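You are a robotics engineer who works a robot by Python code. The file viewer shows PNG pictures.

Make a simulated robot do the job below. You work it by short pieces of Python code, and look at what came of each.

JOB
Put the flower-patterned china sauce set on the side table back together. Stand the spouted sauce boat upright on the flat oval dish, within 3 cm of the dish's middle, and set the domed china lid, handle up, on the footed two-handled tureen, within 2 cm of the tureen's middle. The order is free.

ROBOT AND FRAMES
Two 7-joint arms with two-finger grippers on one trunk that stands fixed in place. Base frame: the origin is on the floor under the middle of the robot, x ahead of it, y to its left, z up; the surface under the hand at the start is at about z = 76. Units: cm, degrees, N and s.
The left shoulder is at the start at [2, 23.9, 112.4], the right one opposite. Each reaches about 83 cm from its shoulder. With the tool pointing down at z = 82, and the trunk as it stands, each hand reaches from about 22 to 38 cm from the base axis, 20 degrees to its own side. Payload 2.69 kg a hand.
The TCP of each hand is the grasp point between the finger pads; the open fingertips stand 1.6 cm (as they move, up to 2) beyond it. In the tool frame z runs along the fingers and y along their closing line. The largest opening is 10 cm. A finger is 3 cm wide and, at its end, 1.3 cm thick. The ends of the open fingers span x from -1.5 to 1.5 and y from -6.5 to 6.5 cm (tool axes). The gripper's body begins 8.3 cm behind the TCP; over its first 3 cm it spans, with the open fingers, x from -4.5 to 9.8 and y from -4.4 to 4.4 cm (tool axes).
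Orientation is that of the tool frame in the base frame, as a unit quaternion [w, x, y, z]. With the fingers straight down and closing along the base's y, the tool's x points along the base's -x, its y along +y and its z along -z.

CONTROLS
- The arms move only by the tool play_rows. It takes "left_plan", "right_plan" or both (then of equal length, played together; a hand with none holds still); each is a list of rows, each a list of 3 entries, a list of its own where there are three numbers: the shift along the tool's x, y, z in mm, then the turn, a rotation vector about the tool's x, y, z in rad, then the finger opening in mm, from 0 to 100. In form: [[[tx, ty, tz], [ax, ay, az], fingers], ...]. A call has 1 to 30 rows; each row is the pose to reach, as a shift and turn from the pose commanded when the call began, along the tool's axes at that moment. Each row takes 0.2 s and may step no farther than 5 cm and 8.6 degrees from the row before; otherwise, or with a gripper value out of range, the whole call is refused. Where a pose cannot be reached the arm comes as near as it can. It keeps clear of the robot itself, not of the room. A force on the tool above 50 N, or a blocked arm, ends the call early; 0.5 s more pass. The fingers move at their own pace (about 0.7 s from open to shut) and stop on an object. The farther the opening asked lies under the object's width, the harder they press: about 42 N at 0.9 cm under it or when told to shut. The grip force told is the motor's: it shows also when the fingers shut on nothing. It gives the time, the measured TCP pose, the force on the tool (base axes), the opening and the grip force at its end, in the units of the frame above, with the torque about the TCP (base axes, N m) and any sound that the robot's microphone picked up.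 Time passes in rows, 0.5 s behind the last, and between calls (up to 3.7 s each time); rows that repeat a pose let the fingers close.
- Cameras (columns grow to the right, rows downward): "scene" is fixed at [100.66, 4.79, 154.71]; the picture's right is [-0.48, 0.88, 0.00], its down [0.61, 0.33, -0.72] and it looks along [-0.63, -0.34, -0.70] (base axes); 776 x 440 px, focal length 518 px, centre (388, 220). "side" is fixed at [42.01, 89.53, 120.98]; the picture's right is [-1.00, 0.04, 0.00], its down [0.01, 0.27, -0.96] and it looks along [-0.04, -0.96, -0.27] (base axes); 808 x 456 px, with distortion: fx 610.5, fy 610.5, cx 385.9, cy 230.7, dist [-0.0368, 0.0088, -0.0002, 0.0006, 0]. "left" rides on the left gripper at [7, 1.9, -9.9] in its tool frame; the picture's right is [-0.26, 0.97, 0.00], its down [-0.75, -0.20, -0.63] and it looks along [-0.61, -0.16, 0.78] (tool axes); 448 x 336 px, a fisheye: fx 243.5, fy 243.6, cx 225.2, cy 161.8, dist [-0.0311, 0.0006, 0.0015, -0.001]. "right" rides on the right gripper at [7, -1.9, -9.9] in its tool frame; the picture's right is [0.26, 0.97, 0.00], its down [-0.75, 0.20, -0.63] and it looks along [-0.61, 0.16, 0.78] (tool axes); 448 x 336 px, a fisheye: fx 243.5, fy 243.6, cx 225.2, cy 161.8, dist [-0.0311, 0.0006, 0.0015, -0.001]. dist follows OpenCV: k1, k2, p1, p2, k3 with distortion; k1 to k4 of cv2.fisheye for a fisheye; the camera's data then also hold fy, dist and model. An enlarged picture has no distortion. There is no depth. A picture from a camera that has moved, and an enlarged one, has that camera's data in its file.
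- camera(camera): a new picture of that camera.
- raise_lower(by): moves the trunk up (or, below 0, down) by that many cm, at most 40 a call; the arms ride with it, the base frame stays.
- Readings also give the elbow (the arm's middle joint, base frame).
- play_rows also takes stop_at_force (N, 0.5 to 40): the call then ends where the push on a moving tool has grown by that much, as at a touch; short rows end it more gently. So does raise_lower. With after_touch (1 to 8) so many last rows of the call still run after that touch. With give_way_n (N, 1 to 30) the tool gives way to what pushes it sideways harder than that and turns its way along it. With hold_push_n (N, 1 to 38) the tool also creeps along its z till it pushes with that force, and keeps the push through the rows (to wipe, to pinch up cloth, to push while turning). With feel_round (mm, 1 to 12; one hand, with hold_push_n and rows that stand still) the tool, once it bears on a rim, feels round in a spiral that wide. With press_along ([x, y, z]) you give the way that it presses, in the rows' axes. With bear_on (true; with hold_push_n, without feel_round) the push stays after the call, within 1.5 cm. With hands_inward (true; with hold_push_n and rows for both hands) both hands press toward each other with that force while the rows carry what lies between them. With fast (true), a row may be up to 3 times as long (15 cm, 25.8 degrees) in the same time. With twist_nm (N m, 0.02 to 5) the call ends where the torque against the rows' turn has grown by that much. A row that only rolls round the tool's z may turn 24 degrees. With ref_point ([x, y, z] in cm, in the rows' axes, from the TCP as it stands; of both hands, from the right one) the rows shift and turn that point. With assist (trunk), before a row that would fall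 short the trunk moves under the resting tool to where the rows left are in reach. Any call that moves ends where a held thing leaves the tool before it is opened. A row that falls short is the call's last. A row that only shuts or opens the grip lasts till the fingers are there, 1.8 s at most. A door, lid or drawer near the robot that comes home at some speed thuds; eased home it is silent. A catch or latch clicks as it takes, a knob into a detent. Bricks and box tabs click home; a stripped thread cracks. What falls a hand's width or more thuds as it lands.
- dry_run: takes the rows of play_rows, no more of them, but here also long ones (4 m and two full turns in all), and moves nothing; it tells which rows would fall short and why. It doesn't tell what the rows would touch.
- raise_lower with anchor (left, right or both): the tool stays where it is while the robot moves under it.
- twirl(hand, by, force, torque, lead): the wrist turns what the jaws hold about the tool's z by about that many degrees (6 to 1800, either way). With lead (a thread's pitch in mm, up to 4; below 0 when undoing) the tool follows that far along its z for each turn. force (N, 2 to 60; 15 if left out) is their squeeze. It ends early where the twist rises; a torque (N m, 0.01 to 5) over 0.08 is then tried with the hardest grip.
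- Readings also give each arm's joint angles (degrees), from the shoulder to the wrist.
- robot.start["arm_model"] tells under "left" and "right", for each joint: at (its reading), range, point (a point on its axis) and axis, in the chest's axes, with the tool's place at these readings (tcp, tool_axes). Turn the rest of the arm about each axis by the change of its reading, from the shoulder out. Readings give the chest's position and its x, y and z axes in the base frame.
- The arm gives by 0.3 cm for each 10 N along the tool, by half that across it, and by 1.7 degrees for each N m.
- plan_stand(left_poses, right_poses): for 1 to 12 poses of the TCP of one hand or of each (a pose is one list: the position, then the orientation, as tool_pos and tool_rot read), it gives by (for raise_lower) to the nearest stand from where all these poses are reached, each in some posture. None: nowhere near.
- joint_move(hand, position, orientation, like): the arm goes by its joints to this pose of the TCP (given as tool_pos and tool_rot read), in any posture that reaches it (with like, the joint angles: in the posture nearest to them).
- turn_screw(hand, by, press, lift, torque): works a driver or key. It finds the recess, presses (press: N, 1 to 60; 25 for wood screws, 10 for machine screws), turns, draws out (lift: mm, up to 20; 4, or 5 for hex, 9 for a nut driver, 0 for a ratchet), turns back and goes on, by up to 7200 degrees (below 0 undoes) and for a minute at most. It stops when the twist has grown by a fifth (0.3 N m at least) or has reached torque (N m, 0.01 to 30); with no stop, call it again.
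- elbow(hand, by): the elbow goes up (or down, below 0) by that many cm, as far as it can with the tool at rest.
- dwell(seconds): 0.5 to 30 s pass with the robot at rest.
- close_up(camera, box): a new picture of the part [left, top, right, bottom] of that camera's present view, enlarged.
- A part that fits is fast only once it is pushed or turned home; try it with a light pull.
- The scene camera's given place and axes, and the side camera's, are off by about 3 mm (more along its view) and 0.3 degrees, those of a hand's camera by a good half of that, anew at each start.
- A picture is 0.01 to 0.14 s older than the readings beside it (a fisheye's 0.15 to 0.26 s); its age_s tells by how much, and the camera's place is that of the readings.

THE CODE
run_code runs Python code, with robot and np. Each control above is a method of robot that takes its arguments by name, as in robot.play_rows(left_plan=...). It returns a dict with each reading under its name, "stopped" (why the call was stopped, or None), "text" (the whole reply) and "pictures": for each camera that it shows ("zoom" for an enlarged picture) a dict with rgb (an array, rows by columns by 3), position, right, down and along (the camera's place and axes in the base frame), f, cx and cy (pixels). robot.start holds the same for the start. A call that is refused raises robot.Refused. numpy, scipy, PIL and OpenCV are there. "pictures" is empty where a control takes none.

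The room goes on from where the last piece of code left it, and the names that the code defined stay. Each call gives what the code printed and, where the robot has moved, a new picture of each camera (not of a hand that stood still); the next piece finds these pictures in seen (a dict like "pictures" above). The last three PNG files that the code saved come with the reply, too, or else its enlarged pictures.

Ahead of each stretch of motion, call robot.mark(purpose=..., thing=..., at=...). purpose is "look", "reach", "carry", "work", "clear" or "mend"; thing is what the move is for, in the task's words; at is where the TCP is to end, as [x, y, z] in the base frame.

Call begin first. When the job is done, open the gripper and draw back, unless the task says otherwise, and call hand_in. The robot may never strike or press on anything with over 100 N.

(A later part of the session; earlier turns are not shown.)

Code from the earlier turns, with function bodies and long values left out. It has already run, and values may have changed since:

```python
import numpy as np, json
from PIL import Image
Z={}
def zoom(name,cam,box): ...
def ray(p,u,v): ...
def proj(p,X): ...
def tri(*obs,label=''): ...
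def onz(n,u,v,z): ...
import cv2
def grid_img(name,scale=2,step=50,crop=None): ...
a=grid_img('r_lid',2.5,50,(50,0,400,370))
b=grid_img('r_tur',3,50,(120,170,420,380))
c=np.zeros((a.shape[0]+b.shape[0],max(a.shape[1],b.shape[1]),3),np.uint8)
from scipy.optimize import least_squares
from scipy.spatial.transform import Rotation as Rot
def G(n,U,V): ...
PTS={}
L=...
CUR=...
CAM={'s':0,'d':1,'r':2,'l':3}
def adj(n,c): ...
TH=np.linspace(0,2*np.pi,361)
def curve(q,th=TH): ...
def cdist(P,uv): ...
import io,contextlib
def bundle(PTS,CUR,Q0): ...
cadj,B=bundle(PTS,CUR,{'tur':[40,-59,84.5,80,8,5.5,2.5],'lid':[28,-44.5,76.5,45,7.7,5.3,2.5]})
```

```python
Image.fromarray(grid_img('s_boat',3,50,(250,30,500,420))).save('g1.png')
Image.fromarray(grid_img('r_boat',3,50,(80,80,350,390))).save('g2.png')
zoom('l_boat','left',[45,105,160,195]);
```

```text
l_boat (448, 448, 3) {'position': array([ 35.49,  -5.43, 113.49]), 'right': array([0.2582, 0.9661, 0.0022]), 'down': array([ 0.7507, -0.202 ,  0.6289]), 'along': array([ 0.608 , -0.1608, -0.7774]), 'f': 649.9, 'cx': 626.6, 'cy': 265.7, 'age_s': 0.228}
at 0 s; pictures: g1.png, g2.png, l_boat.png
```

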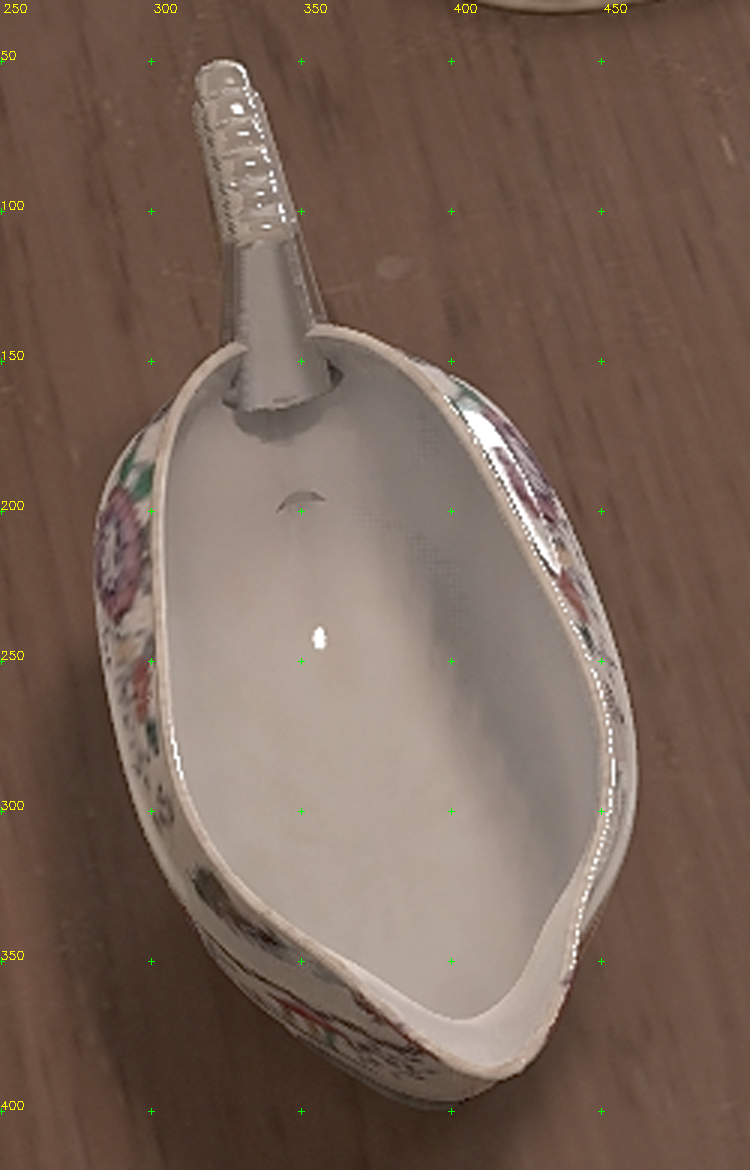

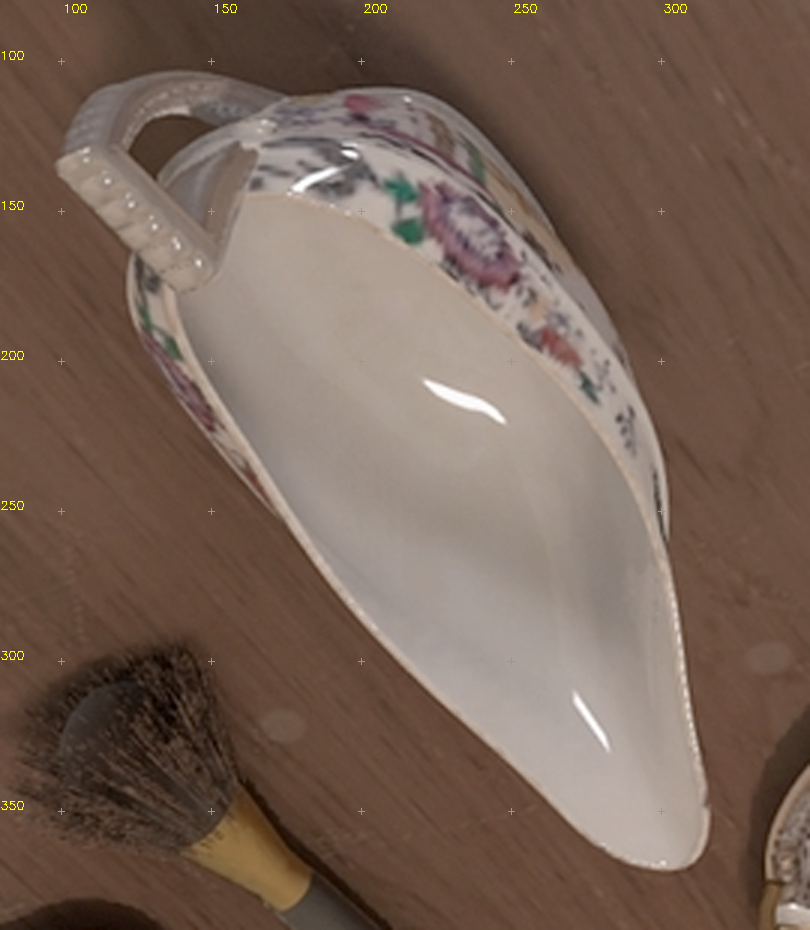

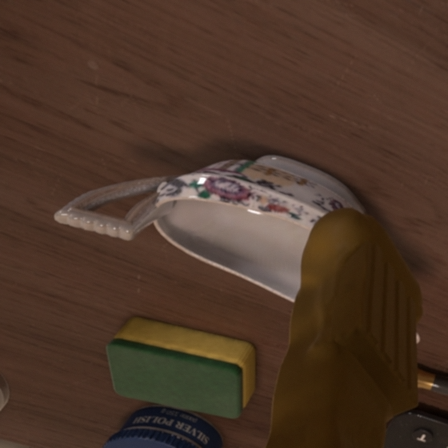

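```python
Z0=dict(Z)
ZA={n:adj(n,cadj) for n in Z}
def onzA(n,u,v,z):
    o,d=ray(ZA[n],u,v);return o+d*(z-o[2])/d[2]
def onplane(n,u,v,P0,N):
    o,d=ray(ZA[n],u,v);return o+d*((P0-o)@N)/(d@N)
ax=B['spout']-B['hrear'];ax[2]=0;ax/=np.linalg.norm(ax);nb=np.array([-ax[1],ax[0],0]);yb=np.degrees(np.arctan2(ax[1],ax[0]));print('yaw boat',yb)
S=lambda U,V:('s_boat',250+U/3,30+V/3)
Rr=lambda U,V:('r_boat',80+U/3,80+V/3)
ridge=[G('d_boat',*p) for p in [(217,497),(260,520),(350,540),(450,553),(560,558),(660,546),(760,520),(860,483),(950,445),(1010,408),(1028,382)]]+[S(*p) for p in [(150,425),(110,480),(95,560),(100,650),(118,750),(150,845),(190,920),(460,378),(520,440),(570,520),(610,620),(633,720),(635,820),(605,900)]]+[Rr(*p) for p in [(130,300),(160,370),(220,450),(660,450),(668,520)]]
def fitc(obs,q0,free,extra=None):
    def f(x):
        q=np.array(q0,float);q[free]=x;C=curve(q)
        r=[cdist(proj(ZA[n],C),np.array([u,v]))*((q[:3]-ZA[n]['position'])@ZA[n]['along'])/ZA[n]['f'] for n,u,v in obs]
        return np.array(r+(extra(q) if extra else []))
    s=least_squares(f,np.array(q0,float)[free],x_scale=0.01);q=np.array(q0,float);q[free]=s.x;print(q.round(2),'rms',np.sqrt((s.fun**2).mean()).round(3));return q
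qr=fitc(ridge,[53,-32.3,81,yb,6.3,3.7,2.5],[0,1,2,3,4,5,6])
foot=[G('d_boat',*p) for p in [(426,852),(445,864),(520,866),(620,860),(720,838),(810,810),(870,783),(887,765)]]
qf=fitc(foot,[52.7,-32.6,76.0,yb,4,2.3,2.6],[0,1,4,5],lambda q:[float((q[:3]-qr[:3])@nb)])
qf=fitc(foot,[52.7,-32.6,76.0,yb,4,2.3,2.6],[0,1,2,4,5,6],lambda q:[float((q[:3]-qr[:3])@nb)])
# boat rim: intersect side-view near rim with scene-view right rim
rimS=np.array([S(*p)[1:] for p in [(320,330),(400,358),(460,425),(510,505),(560,595),(598,680),(611,760),(605,840),(580,920),(565,1000),(530,1062)]])
for p in [(980,290),(950,335),(880,385),(800,418),(720,443),(640,452),(560,448),(480,436),(400,418),(320,392),(240,372)]:
    n,u,v=G('d_boat',*p);zs=np.linspace(80,86,601)
    dd=[abs(cdist(rimS,proj(ZA['s_boat'],onzA(n,u,v,z)))) for z in zs];X=onzA(n,u,v,zs[np.argmin(dd)])
    print('rim along %.2f lateral %.2f z %.2f'%((X-qr[:3])@ax,(X-qr[:3])@nb,X[2]))
for k in ['spout','hrear','hfront']: print(k,((B[k]-qr[:3])@ax).round(2),((B[k]-qr[:3])@nb).round(2))
# lid handle
ql=B['lid'];al=np.array([np.cos(np.radians(ql[3])),np.sin(np.radians(ql[3])),0]);nl=np.array([-al[1],al[0],0])
print('hub',(B['hub']-ql[:3])@al,(B['hub']-ql[:3])@nl)
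for p in [(590,290),(556,245),(570,175),(620,120),(700,86),(755,100),(775,160),(745,238)]:
    X=onplane(*G('d_lid',*p),ql[:3]+0.42*nl,nl);print('gold ring',((X-ql[:3])@al).round(2),X[2].round(2))
for p in [(509,230),(550,120),(620,72),(700,54),(760,85),(782,150)]:
    X=onplane(*G('d_lid',*p),ql[:3],nl);print('outer ring',((X-ql[:3])@al).round(2),X[2].round(2))
for p in [(447,170),(505,160)]:
    X=onzA(*G('s_lid',*p),81.6);print('ring width',((X-ql[:3])@nl).round(2))
dish=(B['h1']+B['h2']+B['h3']+B['h4'])/4;dd=B['h3']+B['h4']-B['h1']-B['h2'];print('dish',dish,np.degrees(np.arctan2(dd[1],dd[0])))
ad=dd/np.linalg.norm(dd);nd=np.array([-ad[1],ad[0],0])
for k in ['f1','f2','f3','f4','f5']: print(k,((B[k]-dish)@ad).round(2),((B[k]-dish)@nd).round(2))
for u,v in [(330,84),(440,372)]:
    X=onzA('s_dish',u,v,77.7);print('dish edge',((X-dish)@ad).round(2),((X-dish)@nd).round(2))
for u,v in [(350,138),(270,175),(450,111)]:
    X=onzA('s_dish',u,v,76.7);print('dish well',((X-dish)@ad).round(2),((X-dish)@nd).round(2))
```

```text
yaw boat 44.59682510871968
[ 52.86 -32.39  81.51  43.68   6.36   3.77   2.62] rms 0.098
[ 52.81 -32.46  76.    44.6    4.08   2.27   2.6 ] rms 0.054
[ 52.62 -32.63  76.01  44.6    4.46   2.44   1.76] rms 0.022
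rim along -6.10 lateral 0.69 z 82.55
rim along -4.23 lateral 2.08 z 82.56
rim along -2.30 lateral 2.68 z 82.36
rim along -0.46 lateral 3.01 z 82.36
rim along 1.21 lateral 3.19 z 82.42
rim along 2.65 lateral 3.14 z 82.62
rim along 3.95 lateral 2.96 z 82.95
rim along 5.13 lateral 2.65 z 83.34
rim along 6.22 lateral 2.27 z 83.78
rim along 7.27 lateral 1.86 z 84.32
rim along 8.35 lateral 1.49 z 84.78
spout 9.99 -0.07
hrear -9.34 -0.07
hfront -6.26 -0.04
hub 0.16075806001054807 0.41433453711989016
gold ring 1.5 79.26
gold ring 2.15 79.98
gold ring 1.91 80.8
gold ring 0.98 81.29
gold ring -0.54 81.39
gold ring -1.61 80.98
gold ring -2.02 80.13
gold ring -1.46 79.25
outer ring 2.53 80.17
outer ring 1.79 81.38
outer ring 0.48 81.7
outer ring -1.04 81.6
outer ring -2.22 80.96
outer ring -2.68 80.02
ring width -0.38
ring width 0.4
dish [ 61.67151263 -12.64975103  77.84659059] -38.512813337950334
f1 -0.68 3.25
f2 2.08 -3.27
f3 -3.4 -3.04
f4 4.74 2.72
f5 6.99 -1.31
dish edge -0.17 -6.27
dish edge 0.92 6.35
dish well -0.18 -4.24
dish well 3.41 -3.97
dish well -4.41 -3.8
at 0 s; pictures: none, as the robot has not moved
```

```python
P0=robot.start['pictures']
zoom('s_obs','scene',[60,60,260,270]);zoom('d_obs','side',[255,115,400,245]);zoom('d_cab','side',[400,0,808,230])
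def Rq(q): return Rot.from_quat([q[1],q[2],q[3],q[0]])
def qR(R): q=R.as_quat();return [float(q[3]),float(q[0]),float(q[1]),float(q[2])]
DOWN=Rq([0,0,1,0])
def ori(psi,lean=0): return Rot.from_euler('z',psi,degrees=True)*Rot.from_euler('y',-lean,degrees=True)*DOWN
last=robot.start
def cur(h): return np.array(last[h+'_tool_pos'],float),Rq(last[h+'_tool_rot'])
def rows(h,poses,base=None):
    p0,R0=base or cur(h)
    return [[[float(a) for a in R0.inv().apply(np.array(p)-p0)*10],[float(a) for a in (R0.inv()*R).as_rotvec()],float(g)] for p,R,g in poses]
print(ori(44.6,12).as_matrix().round(2))
seq=[([28.2,-44.7,92],ori(44.8),40),([28.2,-44.7,81.2],ori(44.8),40),([28.2,-44.7,94],ori(44.8),40),([39.8,-59.4,94],ori(81.2),40),([39.8,-59.4,89.5],ori(81.2),40),([39.8,-59.4,97],ori(81.2),40),([52.9,-32.4,92],ori(44.6,12),40),([52.9,-32.4,81],ori(44.6,12),40),([52.9,-32.4,87],ori(44.6,12),40),([61.7,-12.6,87],ori(-38.5,12),40),([61.7,-12.6,81.8],ori(-38.5,12),40)]
r=robot.dry_run(right_plan=rows('right',seq));print(r['text'])
pl,Rl=cur('left')
r=robot.dry_run(right_plan=rows('right',seq),left_plan=rows('left',[(pl,Rl,100)]*6+[([38,18,105],Rl,100)]*5));print(r['text'])
```

```text
s_obs (440, 776, 3) {'position': array([100.66,   4.79, 154.71]), 'right': array([-0.4781,  0.8783,  0.    ]), 'down': array([ 0.6138,  0.3341, -0.7152]), 'along': array([-0.6282, -0.342 , -0.6989]), 'f': 1085.8, 'cx': 813.0, 'cy': 335.2, 'age_s': 0.102}
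d_obs (455, 808, 3) {'position': array([ 42.01,  89.53, 120.98]), 'right': array([-0.9991,  0.0413,  0.    ]), 'down': array([ 0.011 ,  0.2658, -0.964 ]), 'along': array([-0.0398, -0.9631, -0.266 ]), 'f': 2131.8, 'cx': 608.5, 'cy': 405.0, 'age_s': 0.119}
d_cab (455, 808, 3) {'position': array([ 42.01,  89.53, 120.98]), 'right': array([-0.9991,  0.0413,  0.    ]), 'down': array([ 0.011 ,  0.2658, -0.964 ]), 'along': array([-0.0398, -0.9631, -0.266 ]), 'f': 1185.6, 'cx': -27.4, 'cy': 456.6, 'age_s': 0.119}
[[-0.7  -0.7   0.15]
 [-0.69  0.71  0.15]
 [-0.21  0.   -0.98]]
right hand would fall short: row 10 (row 10: the arm would meet the robot's body; short by 7.5 cm and 29.0 degrees; another posture of the arm reaches the last pose; with assist the robot looks for a place from which the rows are in reach)
right hand would fall short: row 10 (row 10: the arm would meet the robot's body; short by 7.5 cm and 29.0 degrees; another posture of the arm reaches the last pose; with assist the robot looks for a place from which the rows are in reach)
at 0 s; pictures: scene, side, s_obs.png, d_obs.png, d_cab.png
```

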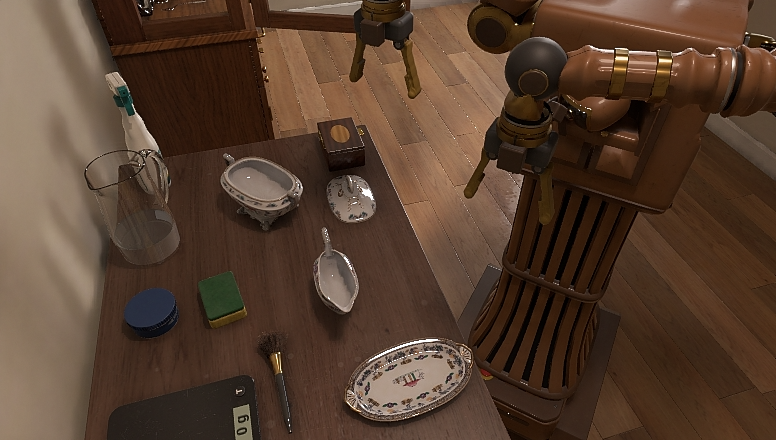

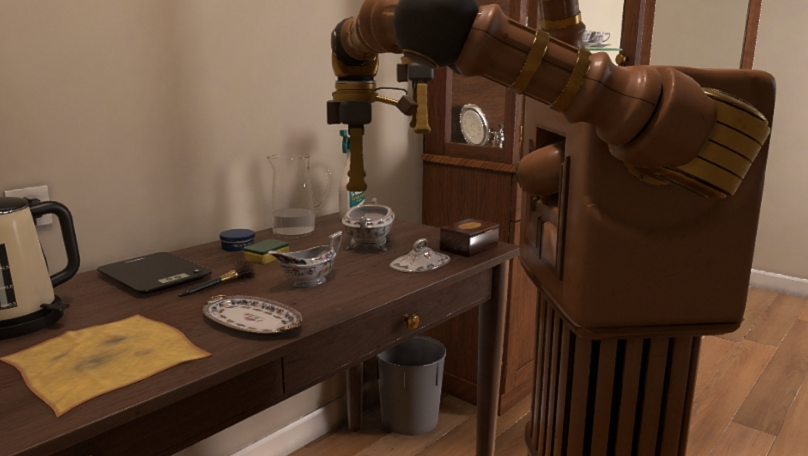

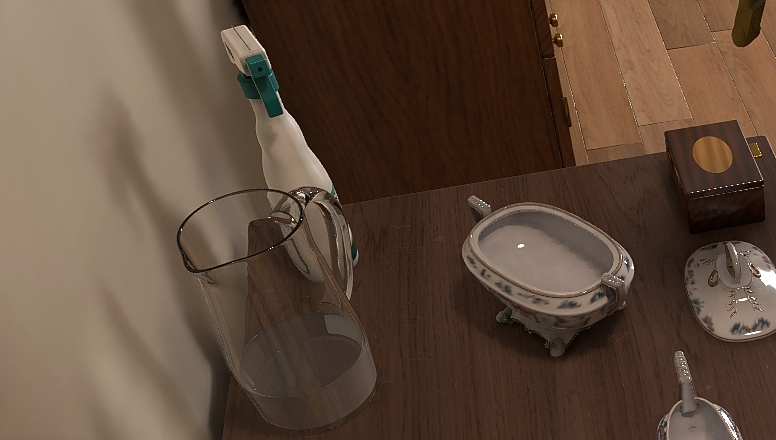

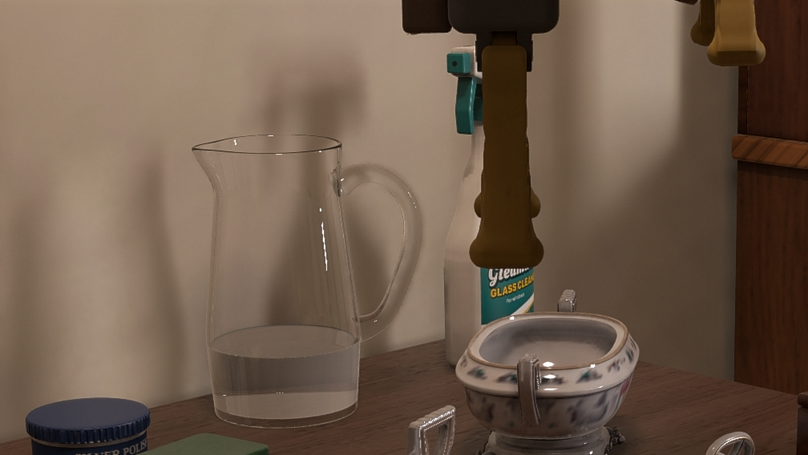

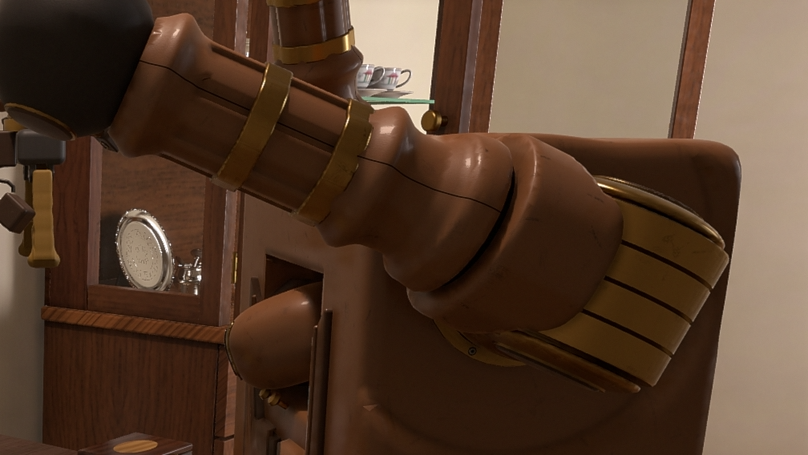

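```python
tri(('s_obs',261,69),('d_obs',454,64),label='spray nozzle')
tri(('s_obs',188,272),('d_obs',194,148),label='jug spout')
tri(('s_obs',312,190),('d_obs',372,168),label='jug handle top')
print('box',onz('s_obs',692,232,76),onz('s_obs',764,220,76),[onz('s_obs',*p,82).round(1) for p in [(686,195),(764,181),(736,121),(665,131)]])
for lean in (0,12):
  for y in (-30,-24,-20,-16,-12.6):
    s=seq[:6]+[([52.9,-32.4,81],ori(44.6,lean),40),([52.9,-32.4,87],ori(44.6,lean),40),([61.7,y,87],ori(-38.5,lean),40),([61.7,y,81.8],ori(-38.5,lean),40)]
    print(lean,y,robot.dry_run(right_plan=rows('right',s))['text'])
print(robot.dry_run(left_plan=rows('left',[([38,18,105],Rl,100)]))['text'])
AM=robot.start['arm_model']
def fk(h,q,st=None):
    st=st or last
    m=AM[h];T=np.eye(4);pts=[]
    for a0,a,p,w in zip(m['at'],q,m['point'],m['axis']):
        p=np.array(p);w=np.array(w)/np.linalg.norm(w)
        pts.append(T[:3,:3]@p+T[:3,3])
        R=Rot.from_rotvec(w*np.radians(a-a0)).as_matrix();M=np.eye(4);M[:3,:3]=R;M[:3,3]=p-R@p;T=T@M
    C=np.array(st['chest axes']).T;c=np.array(st['chest position'])
    return C@(T[:3,:3]@m['tcp']+T[:3,3])+c,Rot.from_matrix(C@T[:3,:3]@np.array(m['tool_axes']).T),np.array(pts)@C.T+c
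for h in ('left','right'):
    p,R,pts=fk(h,last[h+'_joint angles']);print(h,p.round(2),np.round(qR(R),3),pts.round(1))
```

```text
spray nozzle [ 47.14 -82.37 102.1 ] res [0.21, 0.21]
jug spout [ 66.55 -71.33  96.98] res [0.03, 0.03]
jug handle top [ 53.09 -72.5   95.48] res [0.4, 0.4]
box [ 21.65855135 -54.04766989  76.        ] [ 15.79400211 -47.9027251   76.        ] [array([ 22.6, -53.7,  82. ]), array([ 16.2, -47.4,  82. ]), array([  7.4, -56.5,  82. ]), array([ 13.3, -62.8,  82. ])]
0 -30 every row is in reach
0 -24 every row is in reach
0 -20 every row is in reach
0 -16 right hand would fall short: row 9 (row 9: the arm would meet the other arm; short by 1.7 cm and 8.0 degrees; another posture of the arm reaches the last pose; with assist the robot looks for a place from which the rows are in reach)
0 -12.6 right hand would fall short: row 9 (row 9: the arm would meet the other arm; short by 4.2 cm and 16.0 degrees; another posture of the arm reaches the last pose; with assist the robot looks for a place from which the rows are in reach)
12 -30 every row is in reach
12 -24 every row is in reach
12 -20 right hand would fall short: row 9 (row 9: the arm would meet the robot's body; short by 1.3 cm and 8.0 degrees; another posture of the arm reaches the last pose; with assist the robot looks for a place from which the rows are in reach)
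12 -16 right hand would fall short: row 9 (row 9: the arm would meet the robot's body; short by 4.8 cm and 22.0 degrees; another posture of the arm reaches the last pose; with assist the robot looks for a place from which the rows are in reach)
12 -12.6 right hand would fall short: row 9 (row 9: the arm would meet the robot's body; short by 7.6 cm and 29.0 degrees; another posture of the arm reaches the last pose; with assist the robot looks for a place from which the rows are in reach)
every row is in reach
left [ 40.67  -7.26 104.18] [ 0.008 -0.     1.     0.   ] [[  2.   17.  112.3]
 [  2.   24.  112.3]
 [ 10.8  24.  116.4]
 [ 31.4  21.3 125.5]
 [ 36.1  12.4 126.1]
 [ 40.3  -7.3 124.7]
 [ 40.4  -7.3 119.2]]
right [ 27.89 -34.94 109.61] [ 0.001 -0.     1.     0.001] [[  2.  -16.9 112.3]
 [  2.  -23.8 112.3]
 [  3.3 -20.9 121.5]
 [  8.8 -15.9 143. ]
 [ 16.1 -22.2 140.5]
 [ 27.9 -35.  130.1]
 [ 27.9 -35.  124.6]]
at 0 s; pictures: scene, side
```

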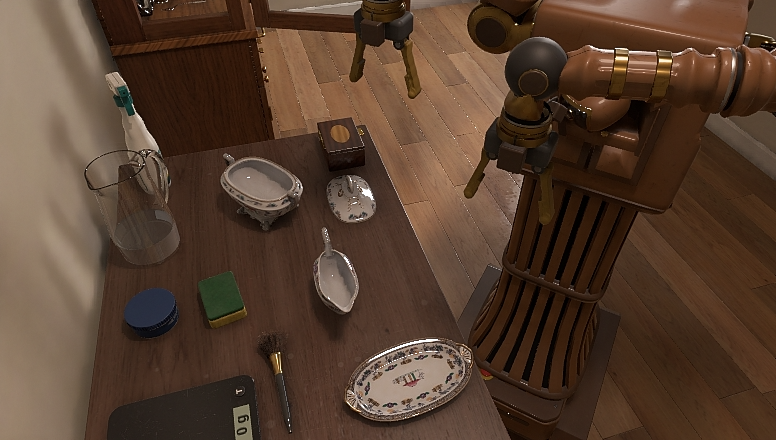

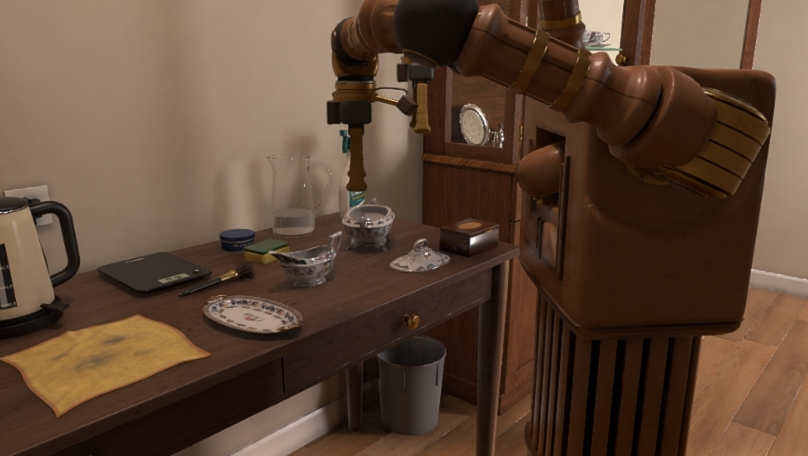

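```python
zoom('s_gl','scene',[450,120,580,235]);zoom('s_gr','scene',[330,0,440,105]);zoom('r_g','right',[40,70,400,320]);
```

```text
s_gl (440, 776, 3) {'position': array([100.66,   4.79, 154.71]), 'right': array([-0.4781,  0.8783,  0.    ]), 'down': array([ 0.6138,  0.3341, -0.7152]), 'along': array([-0.6282, -0.342 , -0.6989]), 'f': 1982.9, 'cx': -97.9, 'cy': 382.6, 'age_s': 0.102}
s_gr (440, 776, 3) {'position': array([100.66,   4.79, 154.71]), 'right': array([-0.4781,  0.8783,  0.    ]), 'down': array([ 0.6138,  0.3341, -0.7152]), 'along': array([-0.6282, -0.342 , -0.6989]), 'f': 2171.7, 'cx': 400.6, 'cy': 921.9, 'age_s': 0.102}
r_g (448, 448, 3) {'position': array([ 22.81, -36.74, 119.06]), 'right': array([-0.2573,  0.9664,  0.006 ]), 'down': array([0.7604, 0.1986, 0.6183]), 'along': array([ 0.5963,  0.1635, -0.786 ]), 'f': 184.7, 'cx': 235.4, 'cy': 171.6, 'age_s': 0.195}
at 0 s; pictures: s_gl.png, s_gr.png, r_g.png
```

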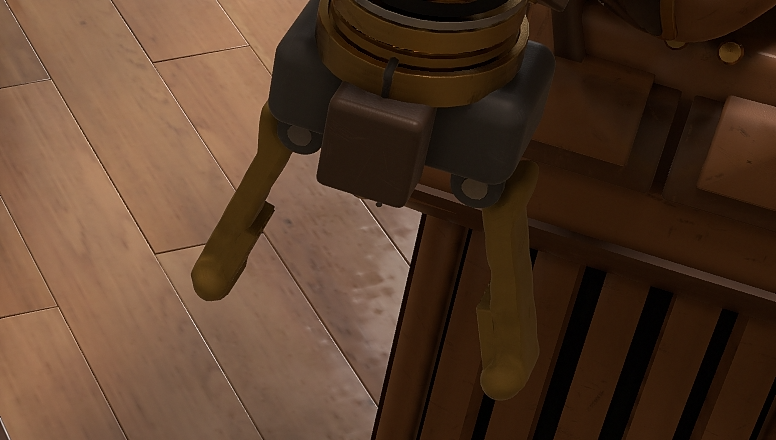

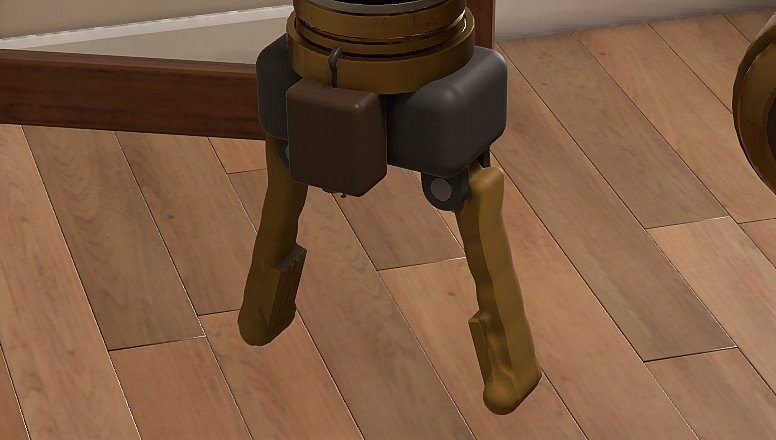

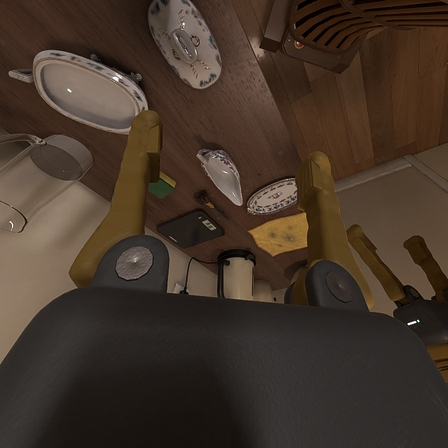

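```python
ZA={n:adj(n,cadj) for n in Z}
pr,Rr_=cur('right');pl,Rl=cur('left')
for lab,u,v,xo in [('pivot R',441,189,1.1),('pad R top',470,321,1.1),('pad R low',485,384,1.1),('tip R',500,399,1.3),('pad L top',279,273,1.1),('pad L low',270,320,1.1),('tip L',254,331,1.3),('padL far top',306,251,-1.1),('padL far low',296,300,-1.1)]:
    print(lab,Rr_.inv().apply(onplane('s_gr',u,v,pr+[xo,0,0],np.array([1.,0,0]))-pr).round(2))
for lab,u,v,xo in [('pivot R',474,189,1.1),('pivot L',299,136,1.1),('pad R top',477,308,1.1),('pad R low',481,365,1.1),('tip R',502,381,1.3),('tip L',210,280,1.3),('padL far top',274,207,-1.1),('padL far low',247,260,-1.1)]:
    print(lab,Rl.inv().apply(onplane('s_gl',u,v,pl+[xo,0,0],np.array([1.,0,0]))-pl).round(2))
```

```text
pivot R [-1.    3.23 -7.21]
pad R top [-1.07  4.59 -2.05]
pad R low [-1.11  5.33  0.54]
tip R [-1.31  6.12  0.88]
pad L top [-1.07 -4.19 -1.9 ]
pad L low [-1.11 -4.74  0.36]
tip L [-1.31 -5.43  0.95]
padL far top [ 1.13 -4.21 -1.83]
padL far low [ 1.09 -4.79  0.54]
pivot R [-1.1   3.33 -7.74]
pivot L [-1.1  -3.07 -7.7 ]
pad R top [-1.1   4.48 -2.68]
pad R low [-1.1   5.16 -0.13]
tip R [-1.3   6.06  0.11]
tip L [-1.3  -5.52  0.03]
padL far top [ 1.1  -4.14 -2.43]
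padL far low [ 1.1  -4.87  0.56]
at 0 s; pictures: none, as the robot has not moved
```

```python
from scipy.spatial.transform import Slerp
from math import comb
def ease(n):
    t=np.arange(1,n+1)/n;return 0.5-0.5*np.cos(np.pi*t)
def bez(P,s):
    P=np.array(P,float);k=len(P)-1;t=np.linspace(0,1,401)
    C=sum(comb(k,i)*((1-t)**(k-i)*t**i)[:,None]*P[i] for i in range(k+1))
    L=np.r_[0,np.cumsum(np.linalg.norm(np.diff(C,axis=0),axis=1))]
    if L[-1]<1e-6: return np.repeat(P[:1],len(s),0)
    return np.stack([np.interp(s*L[-1],L,C[:,j]) for j in range(3)],1)
def path(P,R0,R1,g0,g1,n,rw=(0,1),gw=(0,1)):
    s=ease(n);C=bez(P,s);sl=Slerp([0,1],Rot.concatenate([R0,R1]))
    w=lambda a:np.clip((s-a[0])/(a[1]-a[0]),0,1)
    return [(c,sl(a),g0+(g1-g0)*b) for c,a,b in zip(C,w(rw),w(gw))]
def chk(poses,base):
    ps=[base[0]]+[p[0] for p in poses];Rs=[base[1]]+[p[1] for p in poses]
    print('rows',len(poses),'max step',max(np.linalg.norm(np.array(a)-b) for a,b in zip(ps,ps[1:])).round(2),'max turn',max(np.degrees((a.inv()*b).magnitude()) for a,b in zip(Rs,Rs[1:])).round(2))
CMD={'right':cur('right'),'left':cur('left')}
def report(r):
    p,R=cur('right');e=(R*DOWN.inv()).as_euler('ZYX',degrees=True)
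    print('stopped',r['stopped'],'| pos',p,'psi,-lean,roll',e.round(2),'| F',r['right_contact_force'],'T',r['right_torque'],'| open',r['right_opening'],'grip',r['right_gripper_force'])
def play(right=None,left=None,**kw):
    global last
    a={}
    if right: chk(right,CMD['right']);a['right_plan']=rows('right',right,CMD['right'])
    if left: chk(left,CMD['left']);a['left_plan']=rows('left',left,CMD['left'])
    r=robot.play_rows(**a,**kw);last={**last,**r}
    for h,pp in (('right',right),('left',left)):
        if pp: CMD[h]=cur(h) if r['stopped'] else (np.array(pp[-1][0],float),pp[-1][1])
    print(r['text']);report(r);return r
p0,R0=CMD['right']
tgt=np.array([28.17,-44.73,87.5])
pp=path([p0,[28.17,-44.73,99],tgt],R0,ori(44.8),100,42,11,rw=(0,0.9))
print(robot.dry_run(right_plan=rows('right',pp))['text'])
robot.mark(purpose='reach',thing='domed china lid',at=[28.17,-44.73,81.5])
r=play(right=pp)
zoom('r_lid2','right',[110,40,340,270]);zoom('s_lid2','scene',[300,110,400,235]);zoom('d_lid2','side',[375,195,465,285]);
```

```text
every row is in reach
rows 11 max step 3.49 max turn 7.09
clock: 2.8
left_tool_pos: [42.36, -7.17, 103.58]
left_tool_rot: [-0.001, 0.0, 1.0, 0.0]
left_contact_force: [0.5, -0.2, 0.2]
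left_torque: [0.0, 0.03, 0.0]
left_opening: 10.02
left_gripper_force: 0.0
left_joint angles: [115.0, 0.6, 81.0, 81.4, 115.2, 85.7, -102.1]
left_elbow: [31.44, 21.33, 125.5]
right_tool_pos: [28.22, -44.52, 87.38]
right_tool_rot: [-0.001, -0.382, 0.924, 0.001]
right_contact_force: [0.1, 0.3, -0.3]
right_torque: [-0.01, -0.02, -0.02]
right_opening: 4.34
right_gripper_force: 0.1
right_joint angles: [150.4, 23.2, -33.9, 128.7, -0.2, -13.8, -85.0]
right_elbow: [18.68, -38.07, 136.22]
right joints allow a turn about the tool's z of: [320.0, -150.0]
trunk travel left (down, up): [-35.1, 33.9]
chest position: [1.96, 0.05, 112.29]
chest axes: [[0.9999, 0.0002, -0.0172], [-0.0002, 1.0, 0.0001], [0.0172, -0.0001, 0.9999]]
stopped None | pos [ 28.22 -44.52  87.38] psi,-lean,roll [44.92  0.06  0.15] | F [0.1, 0.3, -0.3] T [-0.01, -0.02, -0.02] | open 4.34 grip 0.1
r_lid2 (448, 448, 3) {'position': array([ 24.66, -50.67,  97.01]), 'right': array([-0.865 ,  0.5019,  0.0039]), 'down': array([0.3925, 0.6716, 0.6283]), 'along': array([ 0.3128,  0.545 , -0.7779]), 'f': 388.7, 'cx': 224.3, 'cy': 239.7, 'age_s': 0.174}
s_lid2 (440, 776, 3) {'position': array([100.66,   4.79, 154.71]), 'right': array([-0.4781,  0.8783,  0.    ]), 'down': array([ 0.6138,  0.3341, -0.7152]), 'along': array([-0.6282, -0.342 , -0.6989]), 'f': 1824.2, 'cx': 521.8, 'cy': 387.2, 'age_s': 0.114}
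d_lid2 (455, 808, 3) {'position': array([ 42.01,  89.53, 120.98]), 'right': array([-0.9991,  0.0413,  0.    ]), 'down': array([ 0.011 ,  0.2658, -0.964 ]), 'along': array([-0.0398, -0.9631, -0.266 ]), 'f': 3087.6, 'cx': 231.3, 'cy': 180.6, 'age_s': 0.131}
at 3 s; pictures: scene, right, side, r_lid2.png, s_lid2.png, d_lid2.png
```

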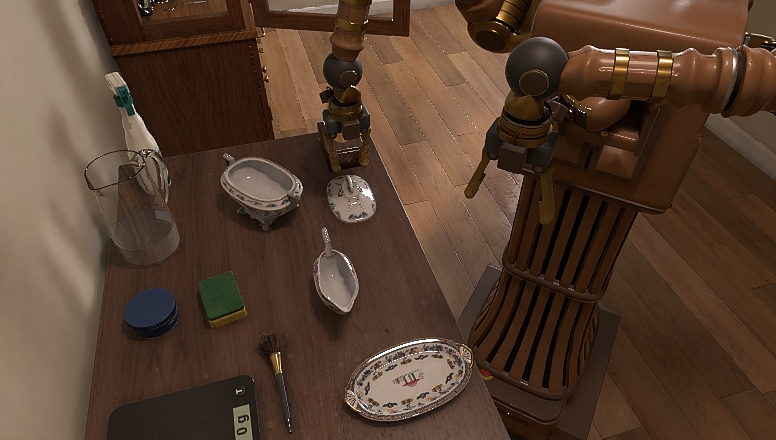

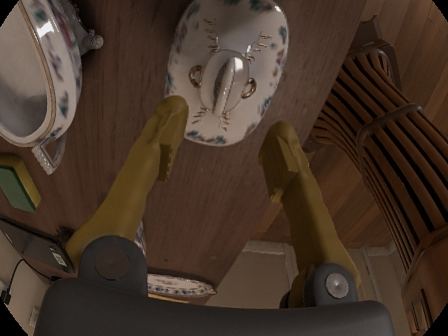

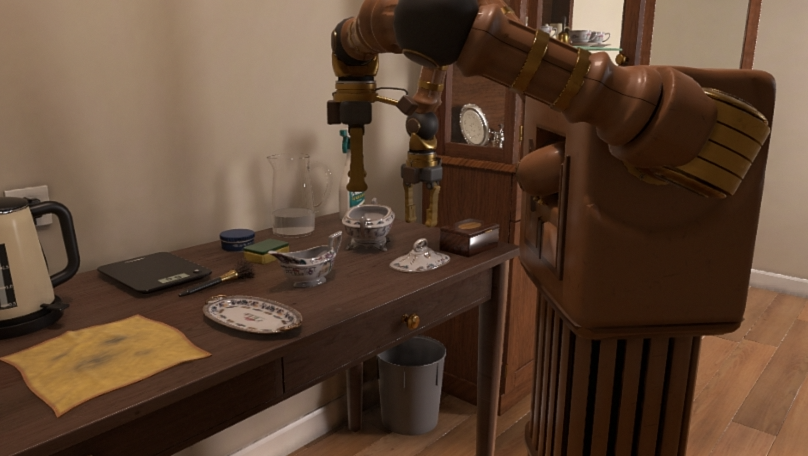

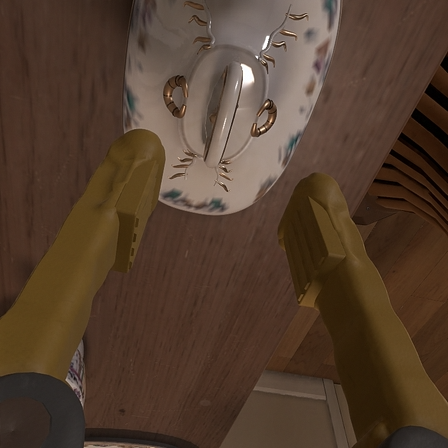

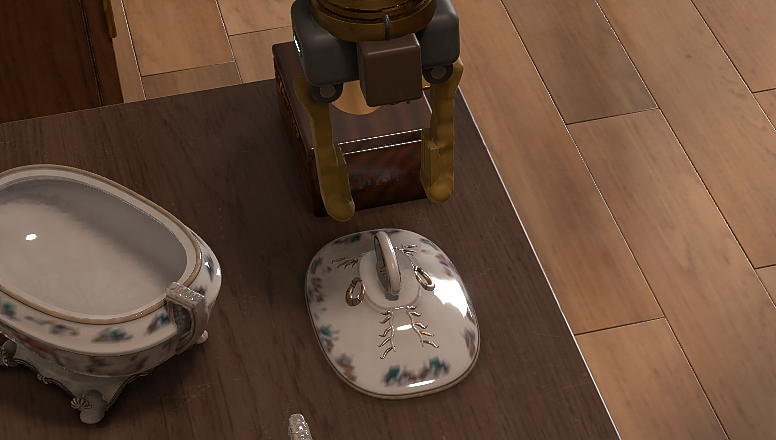

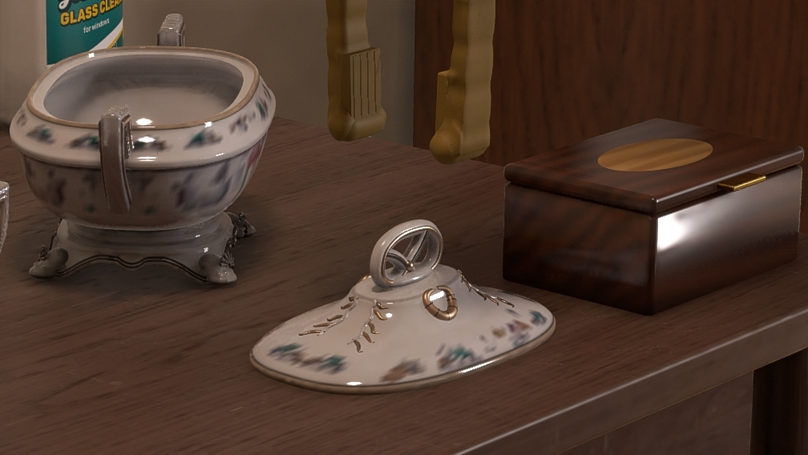

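```python
ZA={n:adj(n,cadj) for n in Z}
def triA(*obs,label=''):
    A=np.zeros((3,3));b=np.zeros(3);R=[]
    for n,u,v in obs:
        o,d=ray(ZA[n],u,v);M=np.eye(3)-np.outer(d,d);A+=M;b+=M@o;R.append((o,M))
    X=np.linalg.solve(A,b)
    print(label,X.round(2),'res',[round(float(np.linalg.norm(M@(X-o))),2) for o,M in R]);return X
a=triA(('s_lid2',341,209),('d_lid2',343,127),label='tip A front ball');b=triA(('s_lid2',439,189),('d_lid2',445,148),label='tip B front ball')
p,R=cur('right');print(R.inv().apply(a-p).round(2),R.inv().apply(b-p).round(2));m=(a+b)/2-ql[:3];print('rel lid',m@al,m@nl)
def over(n,curves=(),pts=(),s=2):
    im=np.clip((Z[n]['rgb']/255.)**0.7*255,0,255).astype(np.uint8);im=cv2.resize(im,None,fx=s,fy=s,interpolation=cv2.INTER_CUBIC)
    for C in curves:
        for u,v in proj(ZA[n],C[::4])*s: cv2.circle(im,(int(u),int(v)),1,(0,255,0),-1)
    for X in pts:
        u,v=proj(ZA[n],X)*s;cv2.drawMarker(im,(int(u),int(v)),(255,0,0),cv2.MARKER_CROSS,8,1)
    Image.fromarray(im).save('o_'+n+'.png')
over('r_lid2',[curve(ql)],[B['leaf%d'%i] for i in range(9)]+[p])
```

```text
tip A front ball [ 31.   -45.86  85.95] res [0.04, 0.04]
tip B front ball [ 26.8  -41.58  86.09] res [0.09, 0.09]
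[-1.03 -2.92  1.42] [-1.07  3.09  1.29]
rel lid 1.233492895007486 0.2064946840471043
at 3 s; pictures: o_r_lid2.png
```

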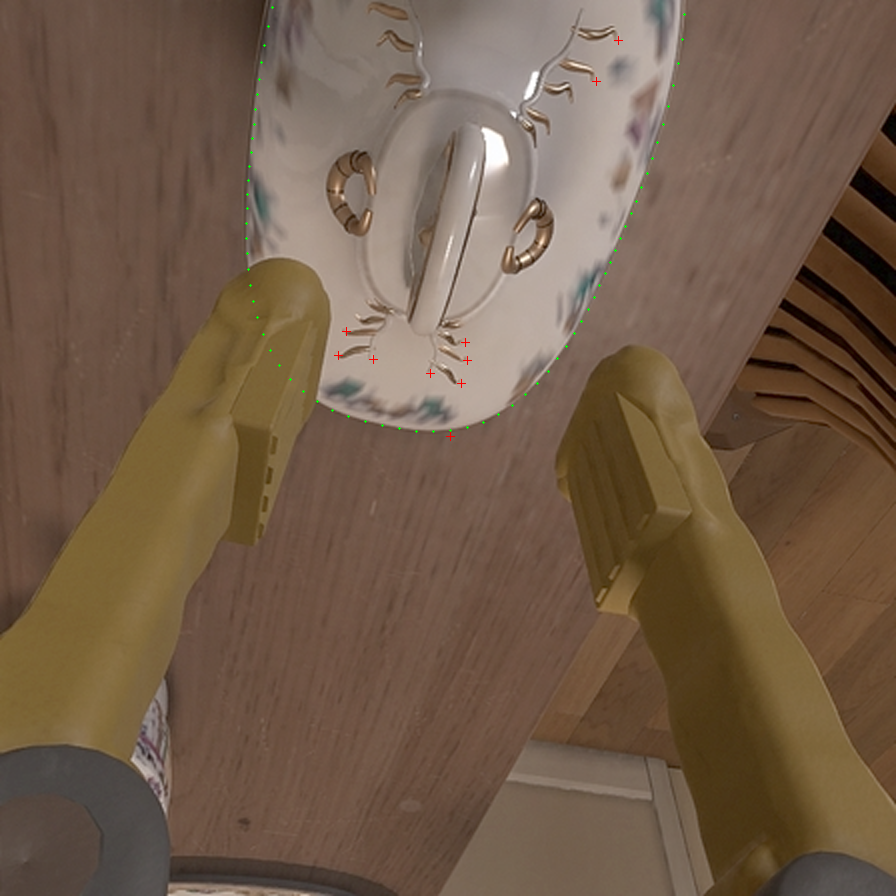

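```python
CMD['right']=cur('right');p0,R0=CMD['right']
tgt=np.array([28.19,-44.76,81.55])
pp=path([p0,tgt],R0,ori(44.8),42,20,5)
pp+=[(tgt,ori(44.8),3),(tgt,ori(44.8),3)]
r=play(right=pp)
zoom('r_lid3','right',[110,40,340,270]);zoom('s_lid3','scene',[305,145,395,235]);zoom('d_lid3','side',[375,215,465,285]);
```

```text
rows 7 max step 1.8 max turn 0.06
clock: 5.7
left_tool_pos: [42.35, -7.18, 103.58]
left_tool_rot: [-0.001, 0.0, 1.0, 0.0]
left_contact_force: [0.0, 0.2, -0.4]
left_mean force: [-0.07, -0.22, 0.04]
left_torque: [0.02, 0.0, 0.03]
left_opening: 10.02
left_gripper_force: 0.0
left_joint angles: [115.0, 0.6, 81.0, 81.4, 115.2, 85.7, -102.1]
left_elbow: [31.44, 21.33, 125.5]
right_tool_pos: [28.07, -44.87, 81.6]
right_tool_rot: [0.0, -0.382, 0.924, 0.001]
right_contact_force: [0.8, 0.3, 0.3]
right_mean force: [-0.23, 0.03, -0.04]
right_torque: [0.04, 0.03, 0.01]
right_opening: 0.61
right_gripper_force: 12.3
right_joint angles: [140.6, 29.9, -29.9, 125.7, -1.4, -5.7, -84.9]
right_elbow: [20.99, -40.91, 131.46]
right joints allow a turn about the tool's z of: [320.0, -150.0]
trunk travel left (down, up): [-35.1, 33.9]
chest position: [1.96, 0.04, 112.28]
chest axes: [[0.9999, 0.0002, -0.0172], [-0.0002, 1.0, 0.0002], [0.0172, -0.0002, 0.9999]]
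stopped None | pos [ 28.07 -44.87  81.6 ] psi,-lean,roll [ 4.492e+01 -4.000e-02  1.100e-01] | F [0.8, 0.3, 0.3] T [0.04, 0.03, 0.01] | open 0.61 grip 12.3
r_lid3 (448, 448, 3) {'position': array([ 24.36, -51.08,  91.21]), 'right': array([-0.8651,  0.5015,  0.0011]), 'down': array([0.3888, 0.6692, 0.6332]), 'along': array([ 0.3169,  0.5483, -0.774 ]), 'f': 388.7, 'cx': 224.3, 'cy': 239.7, 'age_s': 0.2}
s_lid3 (440, 776, 3) {'position': array([100.66,   4.79, 154.71]), 'right': array([-0.4781,  0.8783,  0.    ]), 'down': array([ 0.6138,  0.3341, -0.7152]), 'along': array([-0.6282, -0.342 , -0.6989]), 'f': 2533.6, 'cx': 573.8, 'cy': 366.7, 'age_s': 0.107}
d_lid3 (455, 808, 3) {'position': array([ 42.01,  89.53, 120.98]), 'right': array([-0.9991,  0.0413,  0.    ]), 'down': array([ 0.011 ,  0.2658, -0.964 ]), 'along': array([-0.0398, -0.9631, -0.266 ]), 'f': 3972.5, 'cx': 181.9, 'cy': 101.9, 'age_s': 0.124}
at 6 s; pictures: scene, right, side, r_lid3.png, s_lid3.png, d_lid3.png
```

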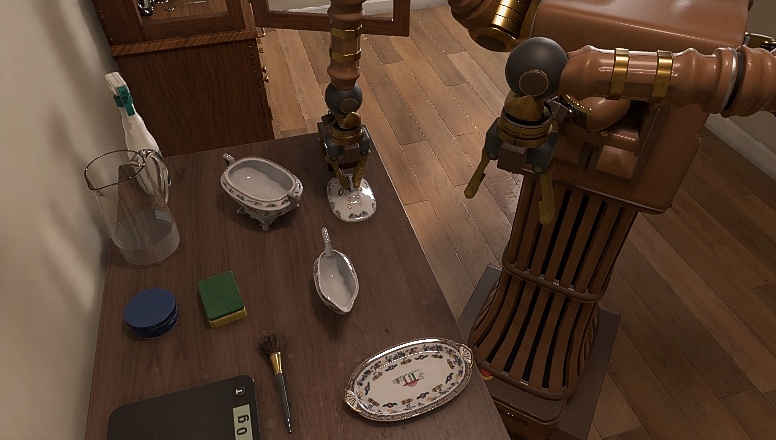

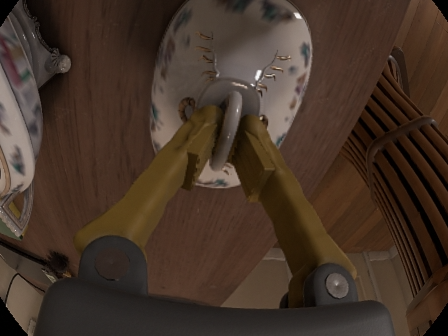

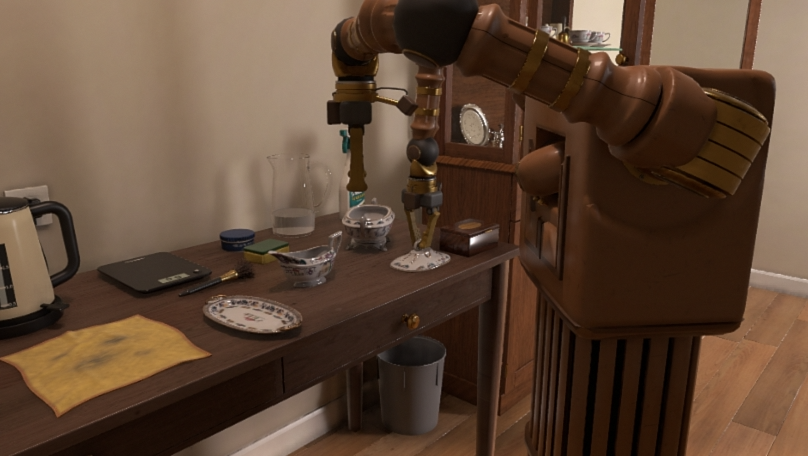

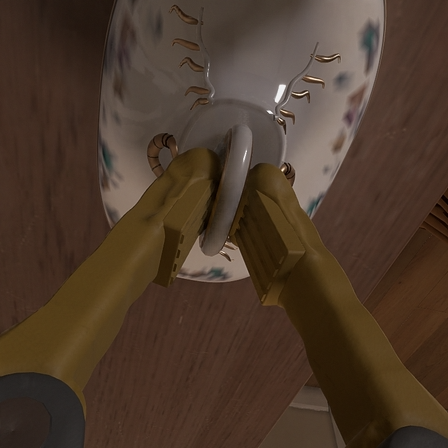

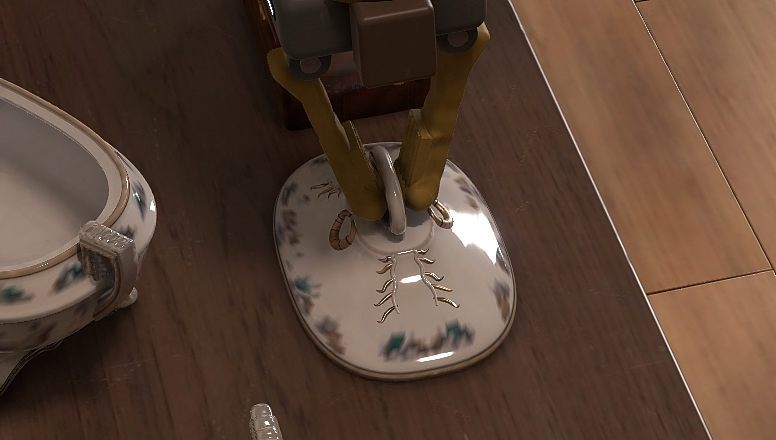

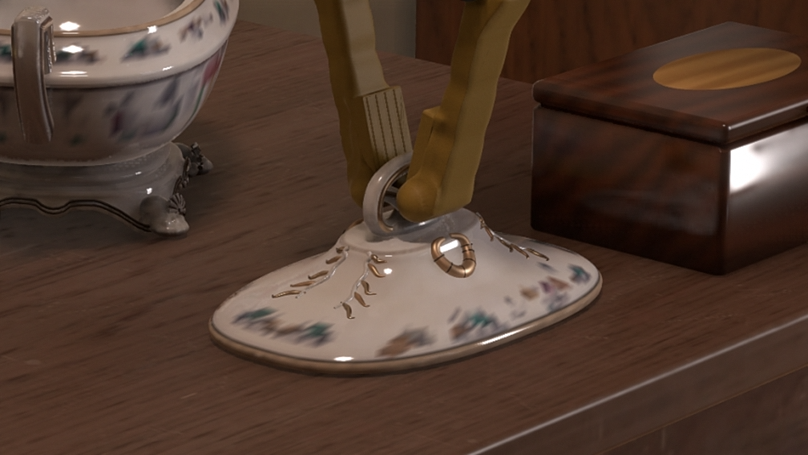

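```python
grasp_lid=cur('right')
p0,R0=CMD['right']
hov=np.array([39.75,-59.52,92.2])
pp=path([p0,p0+[0,0,16],[30.5,-47.7,96.5],hov+[0,0,4.5],hov],R0,ori(81.25),3,3,16,rw=(0.2,0.9))
for p,R,g in pp: print(p.round(1),end=' ')
print(robot.dry_run(right_plan=rows('right',pp,CMD['right']))['text'])
robot.mark(purpose='carry',thing='domed china lid',at=[39.75,-59.52,90.1])
r=play(right=pp)
zoom('r_lid4','right',[110,40,340,270]);zoom('s_lid4','scene',[205,125,320,235]);zoom('d_lid4','side',[325,170,415,255]);
```

```text
[ 28.2 -44.8  81.8] [ 28.2 -44.8  82.7] [ 28.2 -44.8  84.1] [ 28.3 -44.9  86. ] [ 28.5 -45.1  88.3] [ 28.9 -45.6  90.9] [ 29.8 -46.8  93.3] [ 31.3 -48.7  95. ] [ 33.  -50.9  95.7] [ 34.8 -53.2  95.8] [ 36.4 -55.3  95.5] [ 37.8 -57.   94.9] [ 38.9 -58.4  94.2] [ 39.5 -59.2  93.3] [ 39.7 -59.5  92.5] [ 39.8 -59.5  92.2] every row is in reach
rows 16 max step 2.97 max turn 5.08
clock: 7.9
left_tool_pos: [42.35, -7.15, 103.58]
left_tool_rot: [-0.001, 0.0, 1.0, 0.0]
left_contact_force: [0.9, -0.3, -0.1]
left_torque: [0.01, -0.04, -0.01]
left_opening: 10.02
left_gripper_force: 0.1
left_joint angles: [115.0, 0.6, 81.0, 81.4, 115.2, 85.7, -102.1]
left_elbow: [31.44, 21.33, 125.5]
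right_tool_pos: [32.07, -49.96, 95.48]
right_tool_rot: [0.0, -0.525, 0.851, 0.002]
right_contact_force: [0.0, -0.3, 0.2]
right_torque: [0.01, -0.03, 0.01]
right_opening: 0.26
right_gripper_force: 0.1
right_joint angles: [160.2, 23.0, -36.7, 114.7, -7.9, -35.6, -99.1]
right_elbow: [14.18, -38.1, 139.02]
right joints allow a turn about the tool's z of: [330.0, -100.0]
trunk travel left (down, up): [-35.0, 34.0]
chest position: [1.95, 0.07, 112.24]
chest axes: [[0.9999, 0.0001, -0.0172], [-0.0001, 1.0, -0.0001], [0.0172, 0.0001, 0.9999]]
stopped in row 9 (right hand): the held thing left the tool; the commanded pose is now the measured one
stopped stopped in row 9 (right hand): the held thing left the tool; the commanded pose is now the measured one | pos [ 32.07 -49.96  95.48] psi,-lean,roll [63.34 -0.12  0.2 ] | F [0.0, -0.3, 0.2] T [0.01, -0.03, 0.01] | open 0.26 grip 0.1
r_lid4 (448, 448, 3) {'position': array([ 30.49, -56.76, 105.11]), 'right': array([-0.9794,  0.2016,  0.0021]), 'down': array([0.1577, 0.7596, 0.631 ]), 'along': array([ 0.1255,  0.6184, -0.7757]), 'f': 388.7, 'cx': 224.3, 'cy': 239.7, 'age_s': 0.196}
s_lid4 (440, 776, 3) {'position': array([100.66,   4.79, 154.71]), 'right': array([-0.4781,  0.8783,  0.    ]), 'down': array([ 0.6138,  0.3341, -0.7152]), 'along': array([-0.6282, -0.342 , -0.6989]), 'f': 2073.0, 'cx': 890.0, 'cy': 380.0, 'age_s': 0.103}
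d_lid4 (455, 808, 3) {'position': array([ 42.01,  89.53, 120.98]), 'right': array([-0.9991,  0.0413,  0.    ]), 'down': array([ 0.011 ,  0.2658, -0.964 ]), 'along': array([-0.0398, -0.9631, -0.266 ]), 'f': 3265.6, 'cx': 489.0, 'cy': 324.9, 'age_s': 0.12}
at 8 s; pictures: scene, right, side, r_lid4.png, s_lid4.png, d_lid4.png
```

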